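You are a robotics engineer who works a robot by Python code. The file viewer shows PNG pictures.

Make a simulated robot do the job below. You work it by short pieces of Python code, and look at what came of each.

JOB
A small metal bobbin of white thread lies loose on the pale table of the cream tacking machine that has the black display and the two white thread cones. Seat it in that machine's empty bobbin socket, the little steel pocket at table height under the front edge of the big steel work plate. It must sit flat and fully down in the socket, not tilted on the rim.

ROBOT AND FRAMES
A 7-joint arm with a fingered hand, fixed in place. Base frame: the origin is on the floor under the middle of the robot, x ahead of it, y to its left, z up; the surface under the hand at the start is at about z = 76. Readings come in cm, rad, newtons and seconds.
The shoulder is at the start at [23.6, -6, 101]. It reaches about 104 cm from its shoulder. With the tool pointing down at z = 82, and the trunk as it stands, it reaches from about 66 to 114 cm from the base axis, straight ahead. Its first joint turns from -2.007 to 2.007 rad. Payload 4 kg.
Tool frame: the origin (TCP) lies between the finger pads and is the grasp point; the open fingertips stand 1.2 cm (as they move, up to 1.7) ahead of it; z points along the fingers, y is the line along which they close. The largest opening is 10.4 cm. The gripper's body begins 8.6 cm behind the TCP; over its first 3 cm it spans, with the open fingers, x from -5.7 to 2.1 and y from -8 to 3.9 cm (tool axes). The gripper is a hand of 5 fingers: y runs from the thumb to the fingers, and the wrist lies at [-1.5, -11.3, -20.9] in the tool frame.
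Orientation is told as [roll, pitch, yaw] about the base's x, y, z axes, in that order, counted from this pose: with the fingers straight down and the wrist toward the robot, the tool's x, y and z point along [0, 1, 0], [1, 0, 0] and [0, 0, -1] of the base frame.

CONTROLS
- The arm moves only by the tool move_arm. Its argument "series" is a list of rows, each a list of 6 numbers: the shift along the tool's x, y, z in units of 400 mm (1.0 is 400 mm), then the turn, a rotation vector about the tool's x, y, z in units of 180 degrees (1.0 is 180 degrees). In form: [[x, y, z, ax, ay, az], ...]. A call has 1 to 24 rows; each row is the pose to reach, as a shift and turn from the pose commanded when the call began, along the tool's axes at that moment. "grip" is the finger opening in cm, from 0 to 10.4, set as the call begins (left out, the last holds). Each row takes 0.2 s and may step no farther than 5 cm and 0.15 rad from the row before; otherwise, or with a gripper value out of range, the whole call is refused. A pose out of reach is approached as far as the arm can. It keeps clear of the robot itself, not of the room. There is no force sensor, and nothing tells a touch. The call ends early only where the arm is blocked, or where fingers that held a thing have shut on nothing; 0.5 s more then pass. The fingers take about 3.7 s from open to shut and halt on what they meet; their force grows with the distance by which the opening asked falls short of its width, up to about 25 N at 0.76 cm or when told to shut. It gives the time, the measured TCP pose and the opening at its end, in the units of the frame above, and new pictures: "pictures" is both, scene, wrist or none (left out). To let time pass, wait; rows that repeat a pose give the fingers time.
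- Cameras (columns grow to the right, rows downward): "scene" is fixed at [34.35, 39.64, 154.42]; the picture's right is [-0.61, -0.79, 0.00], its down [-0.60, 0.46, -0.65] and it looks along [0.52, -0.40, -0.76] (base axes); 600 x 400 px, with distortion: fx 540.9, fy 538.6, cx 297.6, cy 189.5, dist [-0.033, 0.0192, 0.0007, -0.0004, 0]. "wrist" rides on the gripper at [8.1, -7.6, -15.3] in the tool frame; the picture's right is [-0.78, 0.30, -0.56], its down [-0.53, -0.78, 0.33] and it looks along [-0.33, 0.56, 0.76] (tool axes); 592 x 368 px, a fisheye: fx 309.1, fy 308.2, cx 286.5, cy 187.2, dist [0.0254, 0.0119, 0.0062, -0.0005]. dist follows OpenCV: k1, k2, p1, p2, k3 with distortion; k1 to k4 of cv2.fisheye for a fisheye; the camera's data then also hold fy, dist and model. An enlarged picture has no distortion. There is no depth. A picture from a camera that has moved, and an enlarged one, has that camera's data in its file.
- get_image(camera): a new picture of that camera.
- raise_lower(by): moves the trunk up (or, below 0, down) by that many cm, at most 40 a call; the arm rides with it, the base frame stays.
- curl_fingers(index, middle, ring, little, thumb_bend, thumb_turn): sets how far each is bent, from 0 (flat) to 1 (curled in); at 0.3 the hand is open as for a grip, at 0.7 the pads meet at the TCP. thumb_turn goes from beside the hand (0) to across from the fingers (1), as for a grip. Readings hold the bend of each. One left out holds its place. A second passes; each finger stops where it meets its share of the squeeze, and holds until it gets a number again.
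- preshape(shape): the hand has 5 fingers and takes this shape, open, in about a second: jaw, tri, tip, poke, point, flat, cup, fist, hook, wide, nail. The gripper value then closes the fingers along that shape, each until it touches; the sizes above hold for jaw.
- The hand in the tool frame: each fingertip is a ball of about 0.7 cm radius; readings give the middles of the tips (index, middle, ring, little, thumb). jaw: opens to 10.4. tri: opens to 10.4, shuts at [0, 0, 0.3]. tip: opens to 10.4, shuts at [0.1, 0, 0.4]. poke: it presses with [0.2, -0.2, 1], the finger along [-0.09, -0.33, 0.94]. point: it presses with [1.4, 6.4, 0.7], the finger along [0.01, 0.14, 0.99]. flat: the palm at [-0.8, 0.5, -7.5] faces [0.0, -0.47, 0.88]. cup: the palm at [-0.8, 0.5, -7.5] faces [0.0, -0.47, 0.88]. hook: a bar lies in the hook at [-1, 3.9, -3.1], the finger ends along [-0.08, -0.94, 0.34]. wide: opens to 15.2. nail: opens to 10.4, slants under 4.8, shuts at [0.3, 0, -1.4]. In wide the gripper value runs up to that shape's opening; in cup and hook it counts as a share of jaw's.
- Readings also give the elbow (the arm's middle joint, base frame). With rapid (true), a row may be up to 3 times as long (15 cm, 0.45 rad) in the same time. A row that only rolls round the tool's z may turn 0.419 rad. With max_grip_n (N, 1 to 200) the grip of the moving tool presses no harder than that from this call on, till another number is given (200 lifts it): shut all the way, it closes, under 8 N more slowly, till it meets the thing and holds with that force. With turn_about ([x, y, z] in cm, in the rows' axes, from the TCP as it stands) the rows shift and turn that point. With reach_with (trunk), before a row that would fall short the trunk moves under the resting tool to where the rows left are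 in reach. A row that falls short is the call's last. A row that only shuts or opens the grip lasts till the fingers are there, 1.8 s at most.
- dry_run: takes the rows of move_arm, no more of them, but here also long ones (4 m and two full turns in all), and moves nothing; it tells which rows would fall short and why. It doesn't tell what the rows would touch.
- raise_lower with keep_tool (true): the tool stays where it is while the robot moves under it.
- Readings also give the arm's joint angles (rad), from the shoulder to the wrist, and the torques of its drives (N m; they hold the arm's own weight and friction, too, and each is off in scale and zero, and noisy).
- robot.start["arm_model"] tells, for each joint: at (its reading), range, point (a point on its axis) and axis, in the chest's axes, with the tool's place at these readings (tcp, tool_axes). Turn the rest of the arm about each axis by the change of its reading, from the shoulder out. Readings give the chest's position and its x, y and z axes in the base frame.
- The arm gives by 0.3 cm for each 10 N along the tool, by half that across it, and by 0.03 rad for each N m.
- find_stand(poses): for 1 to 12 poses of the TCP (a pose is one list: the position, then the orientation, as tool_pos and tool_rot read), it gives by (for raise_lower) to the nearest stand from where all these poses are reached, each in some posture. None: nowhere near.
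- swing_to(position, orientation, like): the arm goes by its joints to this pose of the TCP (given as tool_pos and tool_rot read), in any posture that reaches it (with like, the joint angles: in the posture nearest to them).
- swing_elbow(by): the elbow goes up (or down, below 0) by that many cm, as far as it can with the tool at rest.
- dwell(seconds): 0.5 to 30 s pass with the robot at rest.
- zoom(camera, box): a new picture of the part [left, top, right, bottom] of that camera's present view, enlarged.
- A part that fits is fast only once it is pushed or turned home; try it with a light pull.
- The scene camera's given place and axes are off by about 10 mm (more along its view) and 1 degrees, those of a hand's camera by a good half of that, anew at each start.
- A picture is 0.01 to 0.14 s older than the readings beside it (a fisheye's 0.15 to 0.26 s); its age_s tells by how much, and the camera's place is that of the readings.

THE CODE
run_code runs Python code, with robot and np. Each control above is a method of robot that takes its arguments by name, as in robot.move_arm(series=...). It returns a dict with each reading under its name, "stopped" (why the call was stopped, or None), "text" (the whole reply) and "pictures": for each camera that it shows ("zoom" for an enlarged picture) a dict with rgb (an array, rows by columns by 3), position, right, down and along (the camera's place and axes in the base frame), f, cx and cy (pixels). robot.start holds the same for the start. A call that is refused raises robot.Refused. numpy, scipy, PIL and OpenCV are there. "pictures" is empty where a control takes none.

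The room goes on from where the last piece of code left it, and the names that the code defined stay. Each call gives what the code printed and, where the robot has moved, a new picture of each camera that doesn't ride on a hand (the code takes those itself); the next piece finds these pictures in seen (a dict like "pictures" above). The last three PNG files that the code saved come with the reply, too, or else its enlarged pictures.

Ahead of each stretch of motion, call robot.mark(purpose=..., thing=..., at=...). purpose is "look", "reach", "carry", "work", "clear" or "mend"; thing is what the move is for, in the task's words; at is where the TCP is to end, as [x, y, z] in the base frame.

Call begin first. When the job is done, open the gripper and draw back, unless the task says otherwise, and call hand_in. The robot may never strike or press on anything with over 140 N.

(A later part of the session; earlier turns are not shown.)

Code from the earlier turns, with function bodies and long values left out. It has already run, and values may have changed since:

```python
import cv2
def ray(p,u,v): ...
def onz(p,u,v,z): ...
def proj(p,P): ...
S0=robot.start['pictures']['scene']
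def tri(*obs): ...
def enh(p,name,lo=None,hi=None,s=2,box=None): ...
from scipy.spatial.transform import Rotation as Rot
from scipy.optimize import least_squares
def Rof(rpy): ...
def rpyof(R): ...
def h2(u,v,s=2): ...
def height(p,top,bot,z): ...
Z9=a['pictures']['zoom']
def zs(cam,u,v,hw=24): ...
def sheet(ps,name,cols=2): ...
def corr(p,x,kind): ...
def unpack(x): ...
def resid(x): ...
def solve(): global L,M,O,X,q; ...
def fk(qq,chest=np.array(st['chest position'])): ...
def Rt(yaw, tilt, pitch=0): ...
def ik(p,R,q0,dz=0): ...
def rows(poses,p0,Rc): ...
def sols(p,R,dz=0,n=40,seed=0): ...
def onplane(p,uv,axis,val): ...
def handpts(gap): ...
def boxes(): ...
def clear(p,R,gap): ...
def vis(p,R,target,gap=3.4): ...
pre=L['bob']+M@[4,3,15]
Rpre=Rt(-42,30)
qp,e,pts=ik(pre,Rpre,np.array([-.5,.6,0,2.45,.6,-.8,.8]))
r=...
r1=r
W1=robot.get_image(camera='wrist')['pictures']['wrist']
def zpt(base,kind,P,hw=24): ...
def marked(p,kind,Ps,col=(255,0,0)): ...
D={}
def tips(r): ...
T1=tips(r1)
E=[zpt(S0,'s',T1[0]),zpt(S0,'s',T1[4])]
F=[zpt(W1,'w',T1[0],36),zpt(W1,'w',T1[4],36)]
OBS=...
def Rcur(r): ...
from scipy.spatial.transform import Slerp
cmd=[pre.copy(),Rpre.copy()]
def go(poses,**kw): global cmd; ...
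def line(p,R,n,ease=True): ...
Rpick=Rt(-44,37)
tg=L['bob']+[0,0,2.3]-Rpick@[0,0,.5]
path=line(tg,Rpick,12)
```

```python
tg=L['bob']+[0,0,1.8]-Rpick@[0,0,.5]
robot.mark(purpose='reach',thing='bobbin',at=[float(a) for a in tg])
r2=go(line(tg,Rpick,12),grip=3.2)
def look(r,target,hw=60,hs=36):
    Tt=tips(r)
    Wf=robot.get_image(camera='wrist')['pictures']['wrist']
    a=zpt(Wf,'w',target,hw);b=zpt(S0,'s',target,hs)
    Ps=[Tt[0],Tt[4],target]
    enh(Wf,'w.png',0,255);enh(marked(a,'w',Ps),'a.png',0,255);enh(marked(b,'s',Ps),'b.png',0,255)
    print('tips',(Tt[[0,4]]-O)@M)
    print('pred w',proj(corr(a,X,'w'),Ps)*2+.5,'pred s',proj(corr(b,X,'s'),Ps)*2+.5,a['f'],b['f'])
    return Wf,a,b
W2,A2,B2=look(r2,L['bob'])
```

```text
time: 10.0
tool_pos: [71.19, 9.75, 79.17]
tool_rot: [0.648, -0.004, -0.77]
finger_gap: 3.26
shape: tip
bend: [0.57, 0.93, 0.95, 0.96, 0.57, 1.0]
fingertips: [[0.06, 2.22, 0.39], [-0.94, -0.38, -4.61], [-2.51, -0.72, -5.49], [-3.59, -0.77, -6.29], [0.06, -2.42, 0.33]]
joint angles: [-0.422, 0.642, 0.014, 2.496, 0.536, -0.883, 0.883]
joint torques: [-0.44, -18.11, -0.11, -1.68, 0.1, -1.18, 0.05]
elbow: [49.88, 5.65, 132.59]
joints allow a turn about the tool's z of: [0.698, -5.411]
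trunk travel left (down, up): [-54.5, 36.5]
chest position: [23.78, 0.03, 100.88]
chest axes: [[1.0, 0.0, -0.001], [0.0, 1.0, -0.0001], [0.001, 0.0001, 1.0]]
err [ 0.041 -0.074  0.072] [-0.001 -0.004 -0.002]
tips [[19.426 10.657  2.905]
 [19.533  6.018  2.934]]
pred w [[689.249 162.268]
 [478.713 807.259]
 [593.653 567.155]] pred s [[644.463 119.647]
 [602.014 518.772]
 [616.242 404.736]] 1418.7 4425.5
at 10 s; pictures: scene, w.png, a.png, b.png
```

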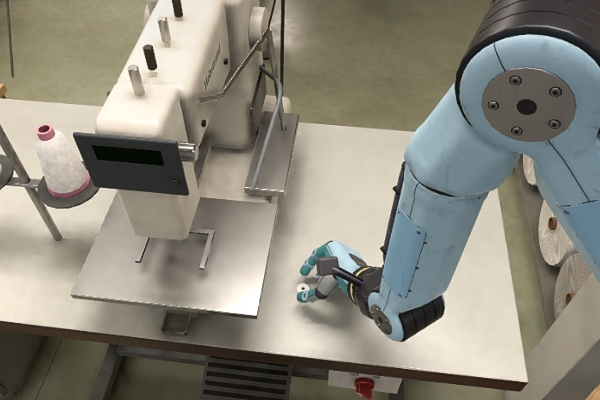

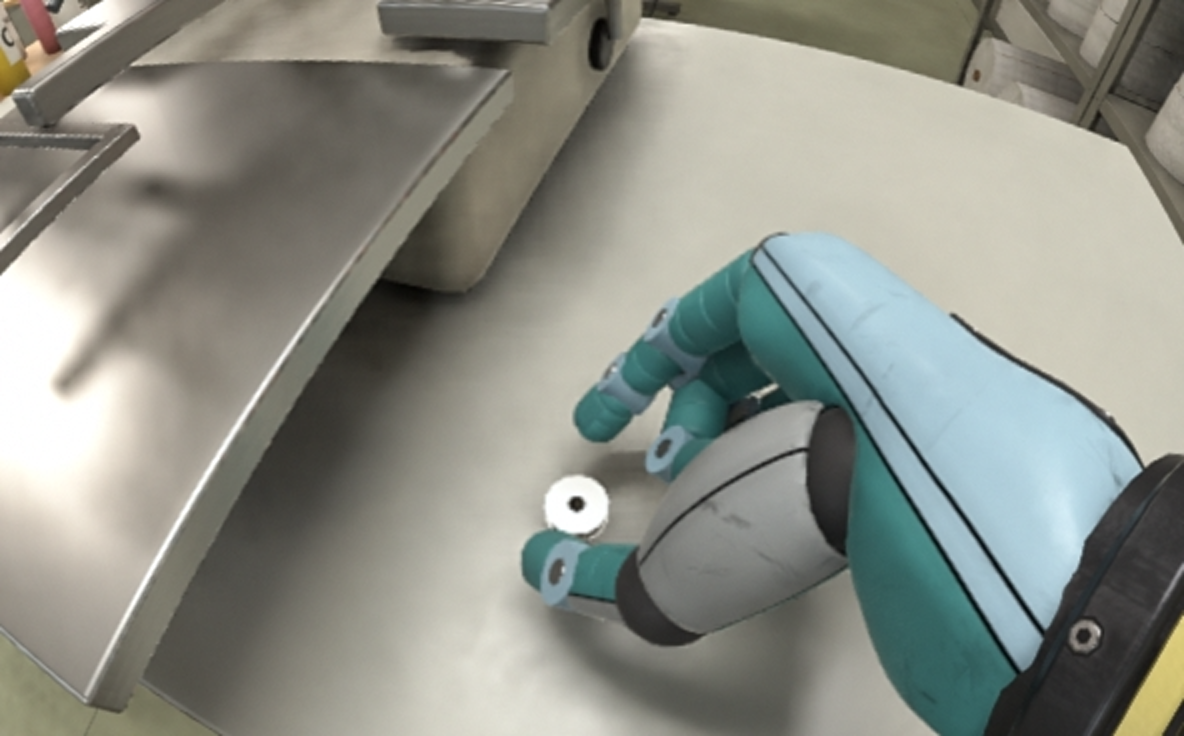

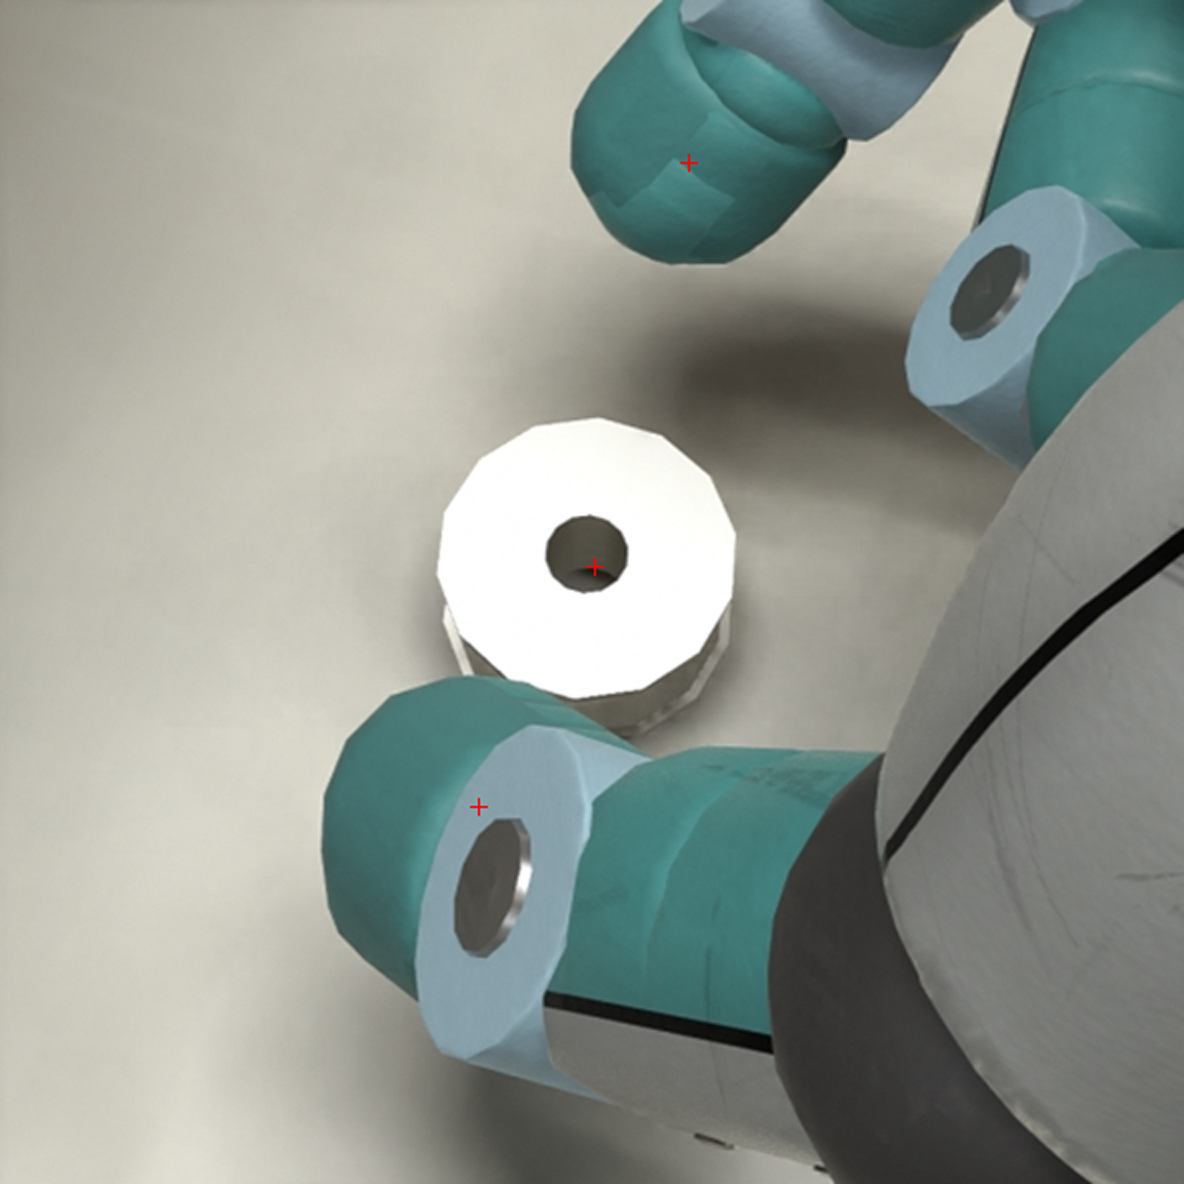

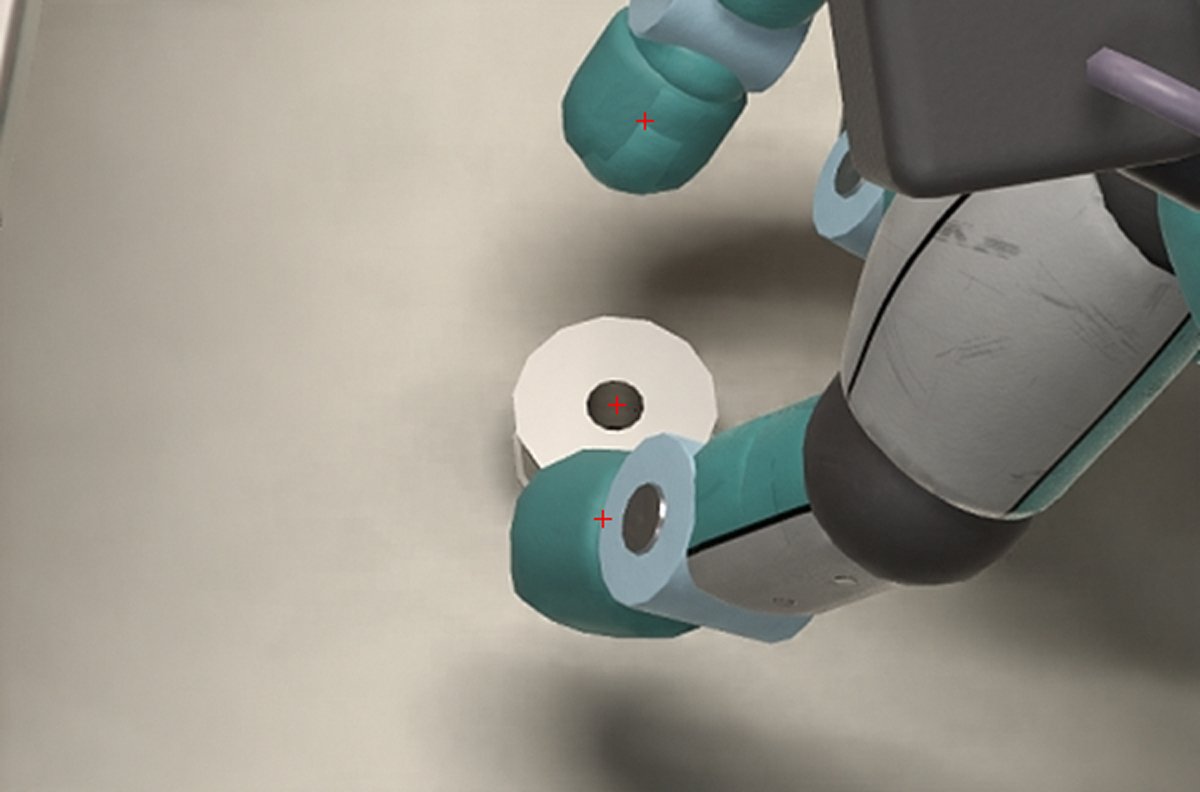

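```python
G={}
for k in ('pBR','pFR'):
    G[k]=zpt(W2,'w',L[k],24);print(k,proj(corr(G[k],X,'w'),L[k]))
sheet([marked(G[k],'w',L[k]) for k in G],'s1.png')
V14={'A2':(A2,'w',[h2(*a) for a in [(598,417),(661,434),(709,476),(736,535),(733,598),(703,654),(648,690),(578,698),(511,679),(461,633),(437,572),(445,510),(479,459),(533,426)]]),
'Z9':(Z9,'s',[h2(*a) for a in [(579,223),(660,231),(728,269),(773,331),(784,403),(759,472),(702,524),(621,547),(538,539),(467,499),(423,436),(414,364),(441,296),(500,246)]])}
def circ(p,kind,uv,z):
    c=corr(p,X,kind);P=np.array([onz(c,*a,z) for a in uv]);m=P.mean(0);return m,np.linalg.norm(P-m,axis=1).mean()
for z in (76.6,76.9,77.2): print(z,[circ(*v,z) for v in V14.values()])
```

```text
pBR [[307.505 315.666]]
pFR [[318.04  334.817]]
76.6 [(array([71.711,  9.877, 76.6  ]), np.float64(1.0702470187856057)), (array([71.618,  9.831, 76.6  ]), np.float64(1.0583940267510976))]
76.9 [(array([71.587,  9.934, 76.9  ]), np.float64(1.05304368618676)), (array([71.48 ,  9.943, 76.9  ]), np.float64(1.0543855643208262))]
77.2 [(array([71.464,  9.991, 77.2  ]), np.float64(1.035840353587916)), (array([71.342, 10.056, 77.2  ]), np.float64(1.050377101890549))]
at 10 s; pictures: s1.png
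```

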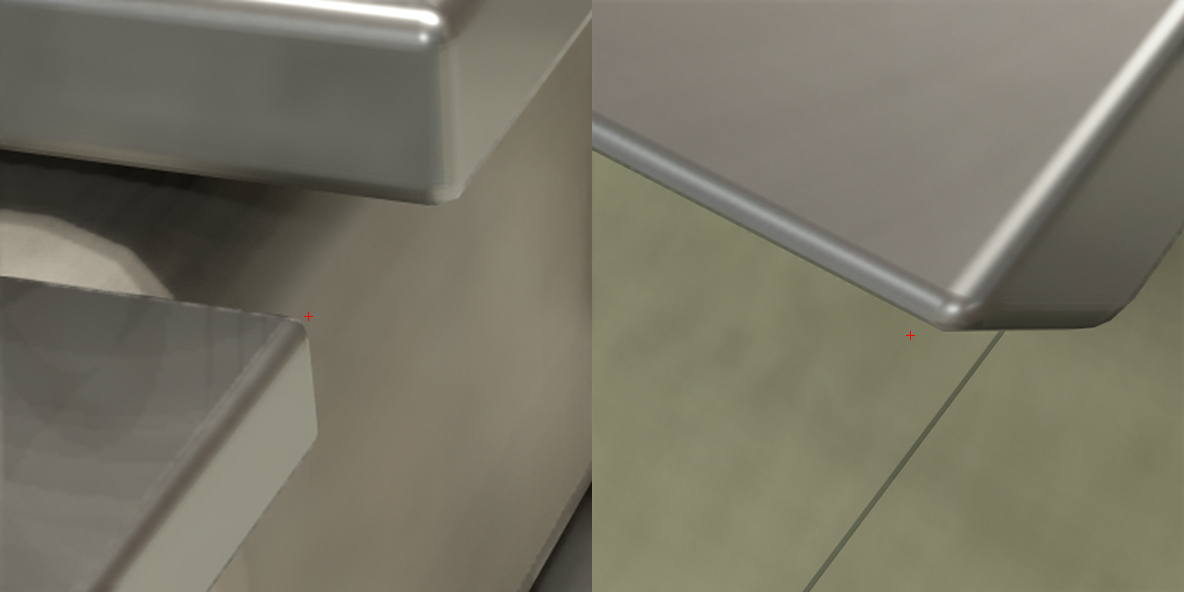

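```python
T2=tips(r2)
OBS+=[('w',A2,h2(587,555),'bob',.002),('w',G['pBR'],(303,324),'pBR',.003),('w',G['pFR'],(947-592,325),'pFR',.004),
('s',B2,h2(641,116),T2[0],.001),('s',B2,h2(603,535),T2[4],.0015),('w',A2,h2(686,152),T2[0],.005),('w',A2,h2(472,822),T2[4],.008)]
solve()
mid=T2[[0,4]].mean(0);want=np.r_[L['bob'][:2],76.0+.80]
print(M.T@(want-mid))
tg=cmd[0]+(want-mid);print(tg,tg+Rpick@[.05,-.05,.36])
robot.mark(purpose='reach',thing='bobbin',at=[float(a) for a in tg])
r3=go(line(tg,Rpick,5))
W3,A3,B3=look(r3,L['bob'])
```

```text
cost 14.030764175726166 scene [-0.291 -1.332 -0.547  0.011  0.005  0.005] wrist [-0.313  0.53   0.755  0.007  0.003  0.002]
{'ox': (79.16, 0.12), 'oy': (29.68, 0.08), 'oz': (75.99, 0.18), 'ang': (-0.78, 0.0), 'pu0': (-13.88, 0.07), 'pu1': (13.93, 0.07), 'pv0': (-1.98, 0.06), 'pv1': (18.84, 0.09), 'ph': (9.91, 0.12), 'tu': (54.82, 0.17), 'tv0': (-3.01, 0.06), 'tv1': (50.71, 0.18), 'pw': (1.8, 0.01), 'pd': (1.7, 0.01), 'wh': (0.9, 0.04), 'bu': (19.39, 0.07), 'bv': (8.52, 0.04), 'bh': (0.9, 0.03), 'tl0': (-24.7, 0.13), 'tl1': (-50.39, 0.24), 'tw0': (20.13, 0.18), 'tw1': (16.8, 0.17)}
bob [71.511  9.926 76.886]
[('w', 'pFR', 1.3), ('w', 'bob', 1.3)]
[-0.087  0.206 -2.119]
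[71.478  9.643 76.979] [71.62   9.863 76.722]
time: 11.6
tool_pos: [71.4, 9.61, 77.25]
tool_rot: [0.646, -0.002, -0.767]
finger_gap: 3.28
shape: tip
bend: [0.58, 0.93, 0.95, 0.96, 0.57, 1.0]
fingertips: [[0.06, 2.22, 0.39], [-0.94, -0.38, -4.61], [-2.51, -0.72, -5.49], [-3.59, -0.77, -6.29], [0.08, -2.54, 0.31]]
joint angles: [-0.408, 0.703, 0.019, 2.48, 0.506, -0.927, 0.911]
joint torques: [1.03, -16.94, -0.64, -0.77, 0.17, -0.07, -0.13]
elbow: [51.71, 6.06, 130.51]
joints allow a turn about the tool's z of: [0.873, -6.283]
trunk travel left (down, up): [-54.5, 36.5]
chest position: [23.76, 0.03, 100.89]
chest axes: [[1.0, 0.0, -0.0008], [0.0, 1.0, -0.0001], [0.0008, 0.0001, 1.0]]
err [ 0.079 -0.032  0.271] [-0.001 -0.002  0.001]
tips [[19.373 10.879  0.992]
 [19.483  6.12   1.059]]
pred w [[698.212 251.424]
 [478.906 923.28 ]
 [592.587 566.214]] pred s [[640.538 201.943]
 [597.568 605.077]
 [615.871 404.35 ]] 1435.6 4425.5
at 12 s; pictures: scene, w.png, a.png, b.png
```

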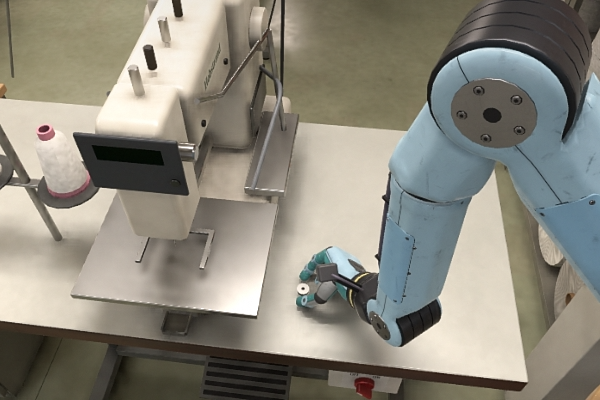

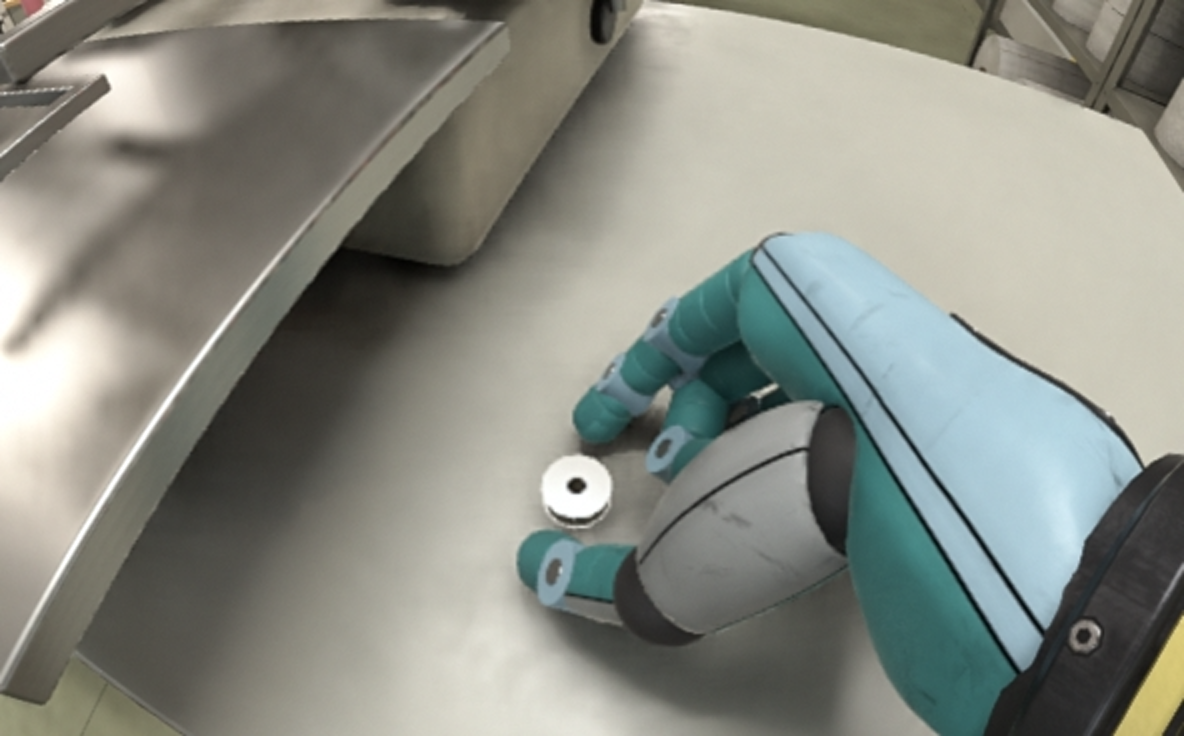

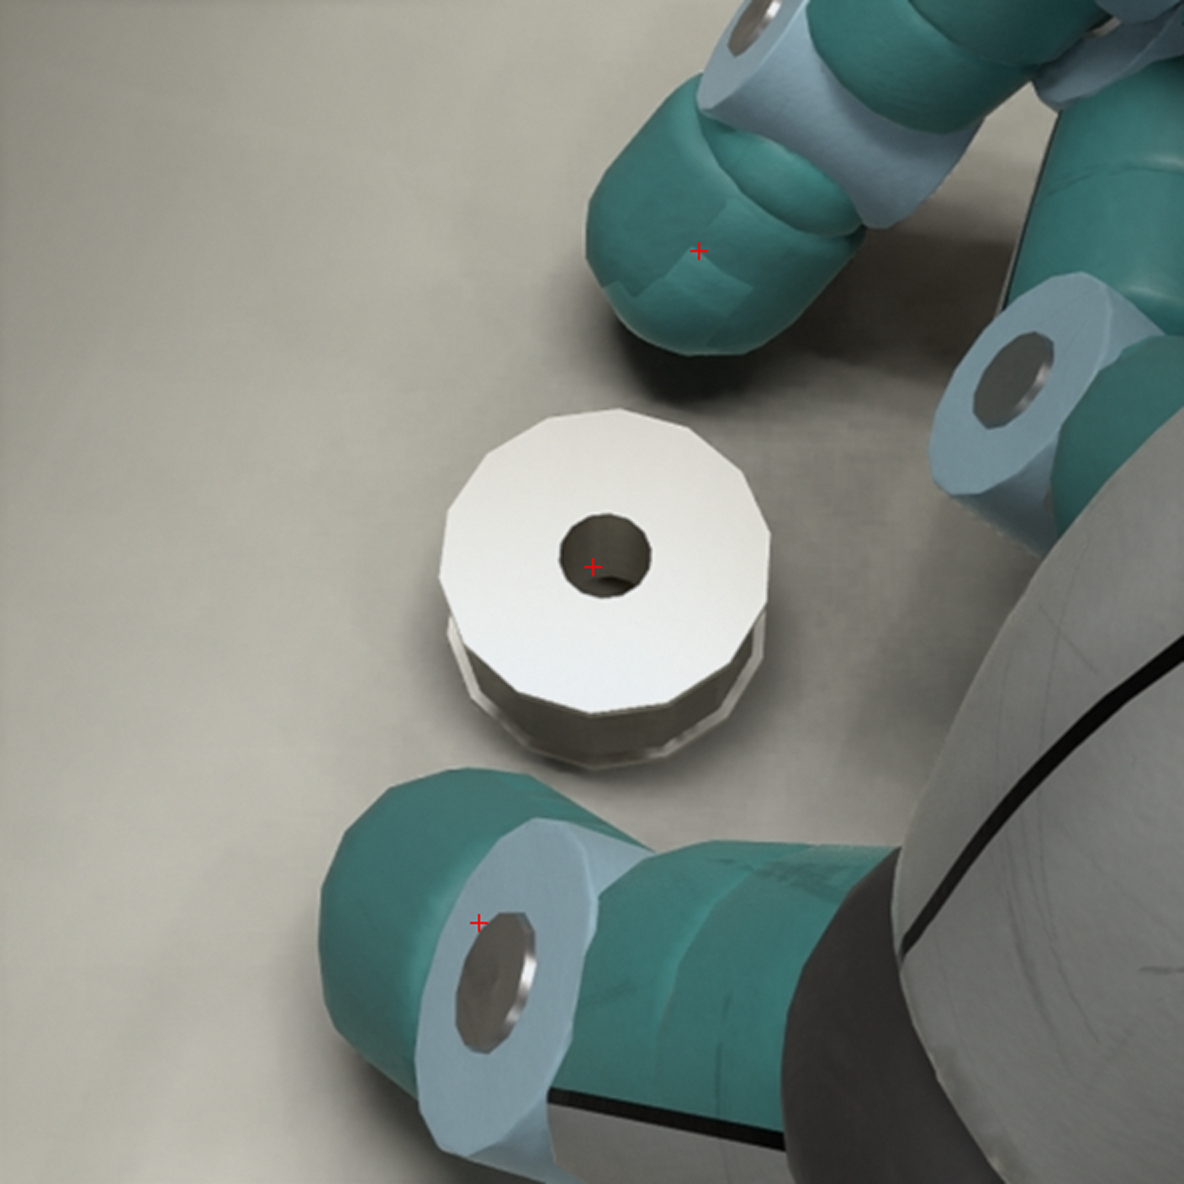

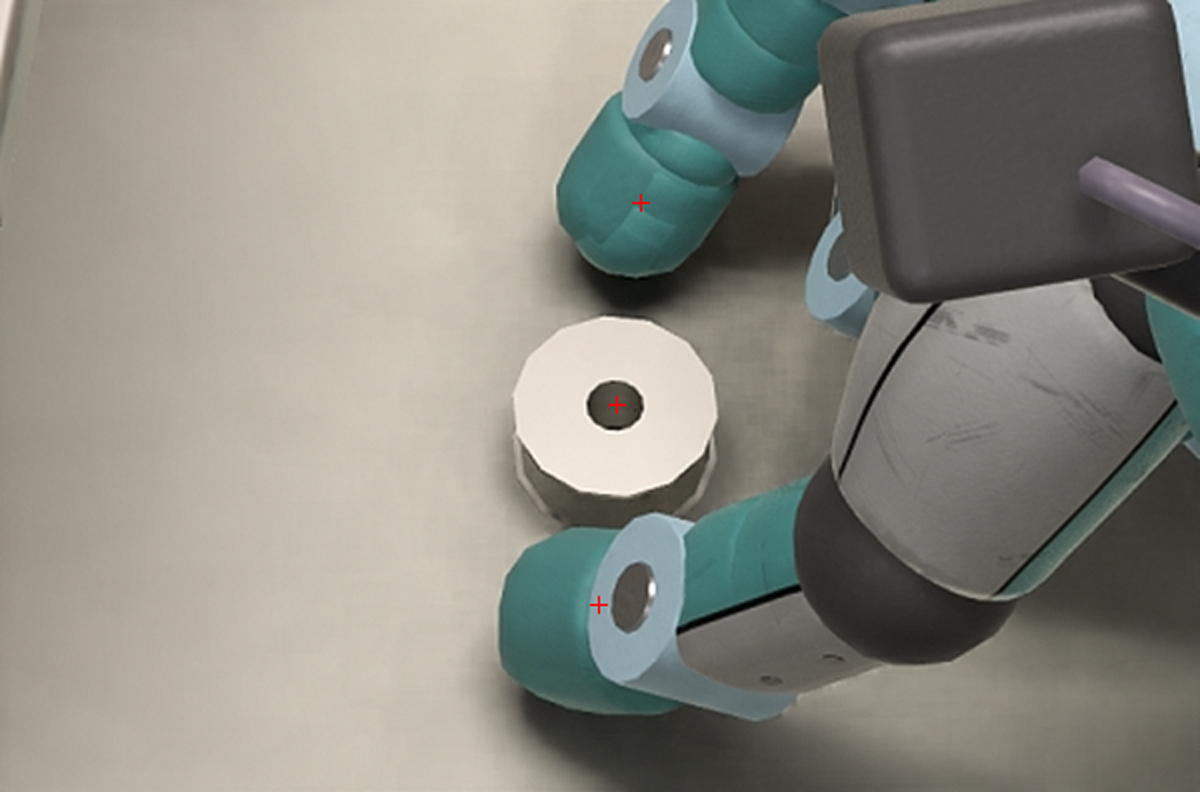

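```python
V14['A3']=(A3,'w',[h2(*a) for a in [(618,408),(688,428),(741,472),(770,534),(768,602),(734,663),(670,704),(594,713),(520,692),(465,641),(439,574),(447,508),(487,454),(547,418)]])
print([circ(*v,76.9) for v in V14.values()])
Rg=Rt(-44,37,2.5);th=np.array([.07,-2.0,.32])
tg=cmd[0]+cmd[1]@th-Rg@th+[0,0,.14]
robot.mark(purpose='reach',thing='bobbin',at=[float(a) for a in tg])
r4=go(line(tg,Rg,1)+[(tg,Rg)]*6,grip=0,max_grip_n=6)
W4,A4,B4=look(r4,L['bob'])
```

```text
[(array([71.566,  9.93 , 76.9  ]), np.float64(1.0539219647828462)), (array([71.499,  9.93 , 76.9  ]), np.float64(1.0546891308046733)), (array([71.531,  9.822, 76.9  ]), np.float64(1.0503015798437874))]
time: 13.6
tool_pos: [71.41, 9.57, 77.28]
tool_rot: [0.646, 0.042, -0.769]
finger_gap: 1.54
shape: tip
bend: [0.63, 0.98, 1.0, 1.0, 0.65, 1.0]
fingertips: [[0.09, 1.5, 0.35], [-0.9, -0.31, -5.53], [-2.44, -0.67, -6.33], [-3.62, -0.76, -6.74], [-0.02, -1.52, 0.27]]
joint angles: [-0.38, 0.688, 0.028, 2.477, 0.48, -0.876, 0.923]
joint torques: [-0.14, -16.99, 0.57, -0.31, -0.11, 0.08, -0.09]
elbow: [51.53, 5.11, 131.39]
joints allow a turn about the tool's z of: [0.698, -6.283]
trunk travel left (down, up): [-54.5, 36.5]
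chest position: [23.77, 0.02, 100.89]
chest axes: [[1.0, 0.0, -0.0009], [0.0, 1.0, 0.0], [0.0009, 0.0, 1.0]]
err [ 0.1   -0.004  0.248] [-0.001 -0.001 -0.001]
tips [[19.41  10.184  1.005]
 [19.589  7.168  1.13 ]]
pred w [[676.29  342.715]
 [556.031 769.676]
 [595.621 574.497]] pred s [[636.403 259.143]
 [620.164 510.848]
 [615.871 404.35 ]] 1438.7 4425.5
at 14 s; pictures: scene, w.png, a.png, b.png
```

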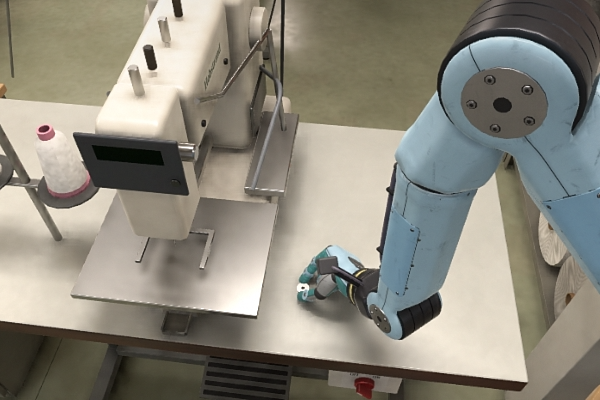

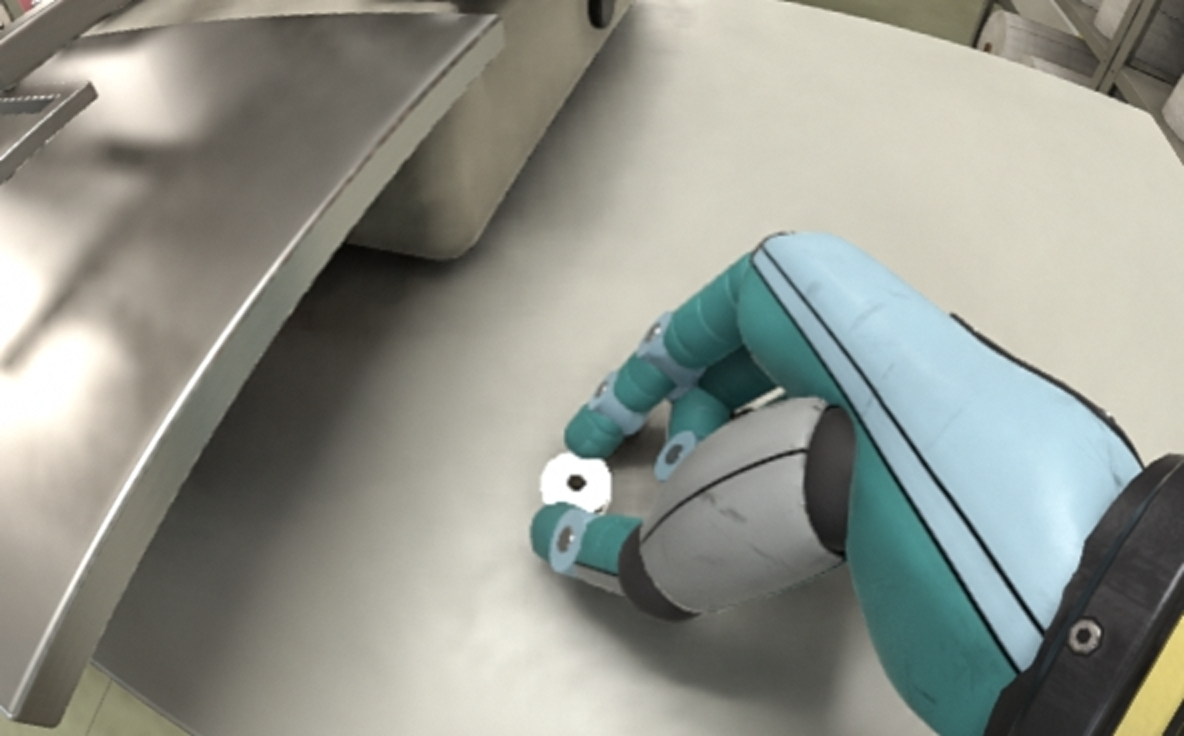

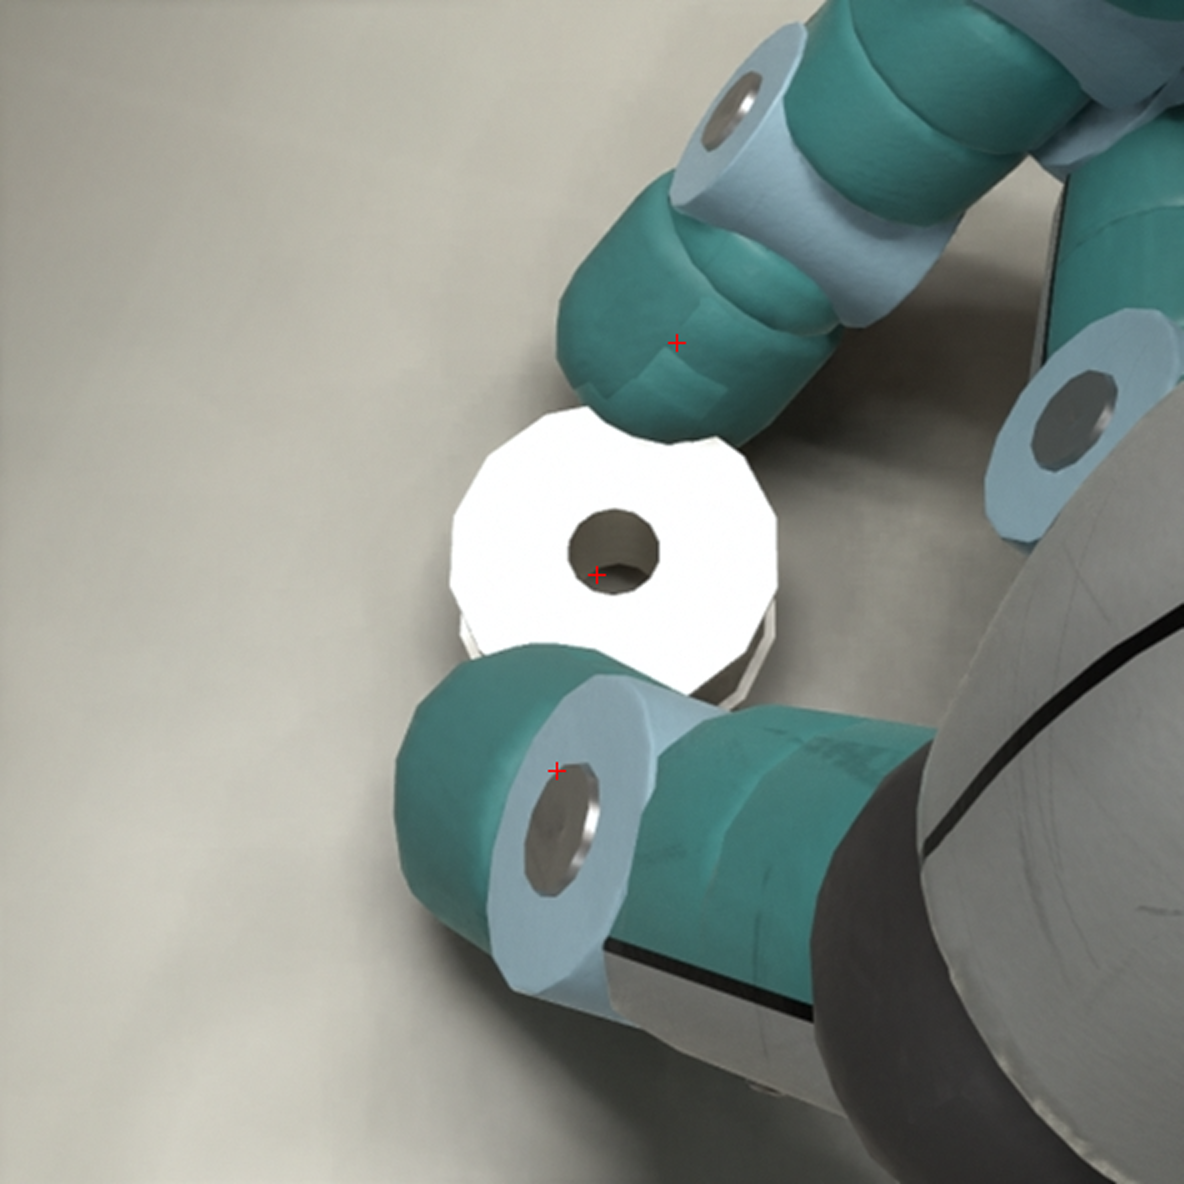

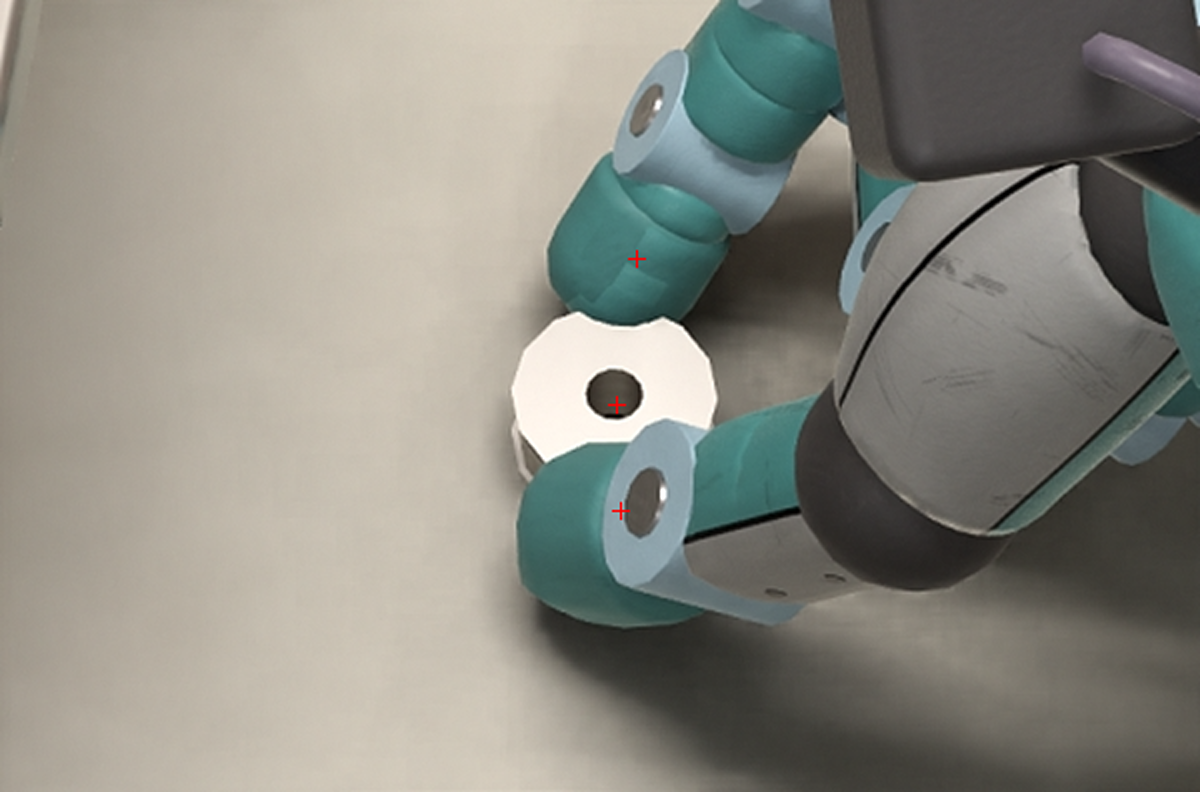

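```python
tg=cmd[0]+[0,0,2.0]
robot.mark(purpose='carry',thing='bobbin',at=[float(a) for a in tg])
r5=go(line(tg,Rg,5))
W5,A5,B5=look(r5,L['bob']+[0,0,1.8])
```

```text
time: 15.1
tool_pos: [71.47, 9.59, 79.13]
tool_rot: [0.643, 0.04, -0.766]
finger_gap: 1.17
shape: tip
bend: [0.67, 0.98, 0.99, 1.0, 0.66, 1.0]
fingertips: [[0.05, 1.1, 0.41], [-0.86, -0.38, -5.41], [-2.45, -0.59, -6.08], [-3.56, -0.76, -6.74], [0.04, -1.24, 0.22]]
joint angles: [-0.386, 0.63, 0.024, 2.485, 0.497, -0.829, 0.897]
joint torques: [0.09, -19.08, -0.42, -1.92, 0.1, -1.05, -0.02]
elbow: [49.53, 4.62, 132.99]
joints allow a turn about the tool's z of: [0.698, -5.411]
trunk travel left (down, up): [-54.5, 36.5]
chest position: [23.78, 0.03, 100.88]
chest axes: [[1.0, 0.0, -0.001], [0.0, 1.0, -0.0001], [0.001, 0.0001, 1.0]]
err [0.043 0.025 0.098] [-0.005 -0.001  0.002]
tips [[19.352  9.809  2.801]
 [19.515  7.479  3.041]]
pred w [[654.815 384.725]
 [564.781 705.651]
 [599.976 569.008]] pred s [[611.871 294.972]
 [601.513 483.514]
 [600.871 410.289]] 1438.7 4425.5
at 15 s; pictures: scene, w.png, a.png, b.png
```

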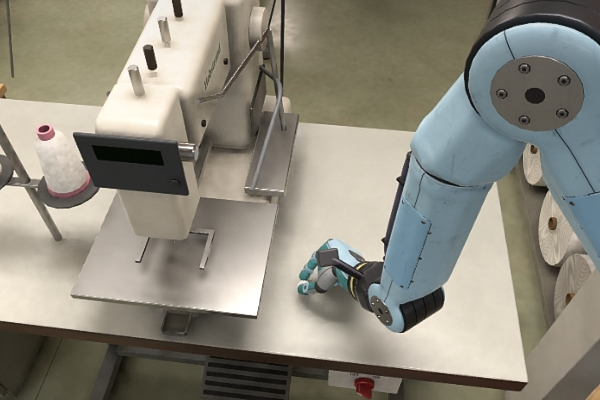

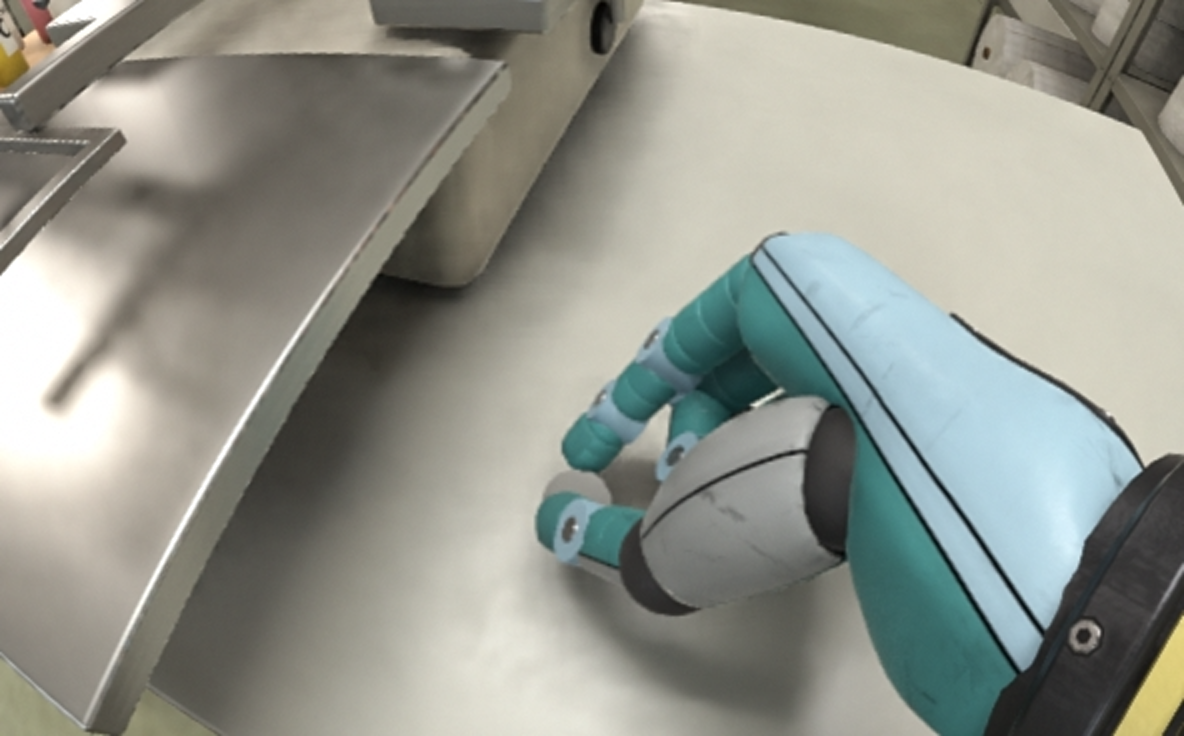

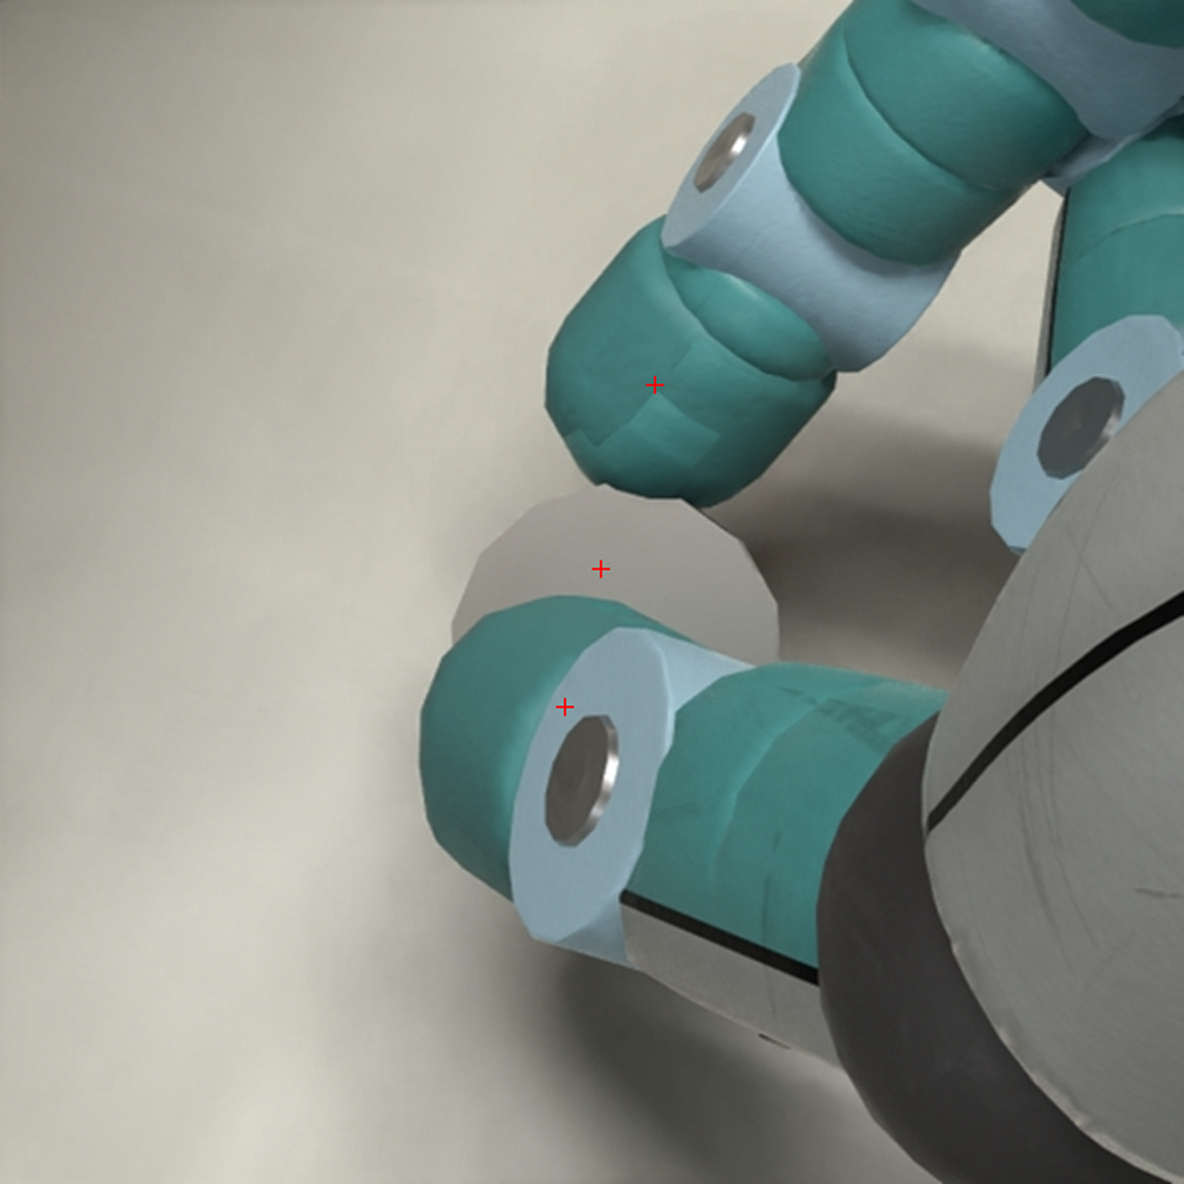

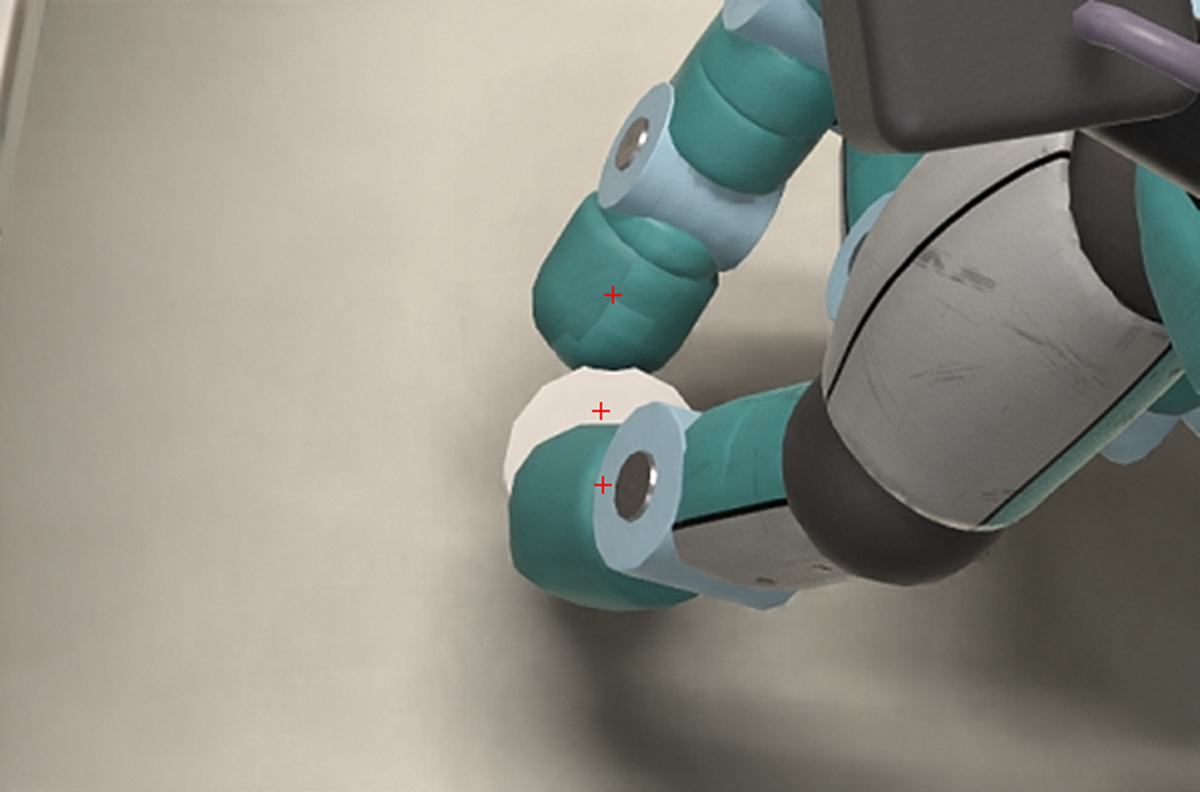

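```python
def fitdisc(views,c0,n0,R=1.052):
    n0=np.array(n0,float);n0/=np.linalg.norm(n0)
    a=np.cross(n0,[1,0.1,0]);a/=np.linalg.norm(a);b=np.cross(n0,a)
    rs=[[ray(corr(p,X,k),*uv) for uv in pts] for p,k,pts in views]
    def f(x):
        c=x[:3];n=n0+x[3]*a+x[4]*b;n/=np.linalg.norm(n);out=[]
        for j,rr in enumerate(rs):
            cc=c+(x[5:8] if j else 0)
            for o,d in rr:
                P=o+d*((cc-o)@n)/(d@n);out.append((np.linalg.norm(P-cc)-R)/.015)
        return np.r_[out,x[5:8]/.08]
    s=least_squares(f,np.r_[c0,0,0,0,0,0]);n=n0+s.x[3]*a+s.x[4]*b;n/=np.linalg.norm(n)
    print('cost',round(s.cost,1),'c',M.T@(s.x[:3]-O),'n',M.T@n,'tilt',np.degrees(np.arccos(n[2])).round(1));return s.x[:3],n
vw=[(A5,'w',[h2(*a) for a in [(452,625),(481,552),(538,503),(607,483),(683,498),(743,541),(777,604)]]),(B5,'s',[h2(*a) for a in [(503,470),(511,424),(541,386),(586,366),(637,367),(680,392)]])]
for n0 in ([0,-.7,.7],[0,-.2,1],[-.3,-.8,.6]):
    fitdisc(vw,L['bob']+[0,0,1.4],M@n0)
tt=L['bob']+[0,0,1.2]
a=zpt(W5,'w',tt,32);b=zpt(S0,'s',tt,18);enh(a,'a.png');enh(b,'b.png');A5b,B5b=a,b
g=robot.get_image(camera='wrist');print(g['text'])
```

```text
cost 2.3 c [19.564  8.284  2.175] n [ 0.2   -0.641  0.741] tilt 42.2
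cost 1.3 c [19.579  8.22   2.32 ] n [ 0.022 -0.147  0.989] tilt 8.5
cost 2.3 c [19.564  8.284  2.175] n [ 0.2   -0.641  0.741] tilt 42.2
taken
at 15 s; pictures: a.png, b.png
```

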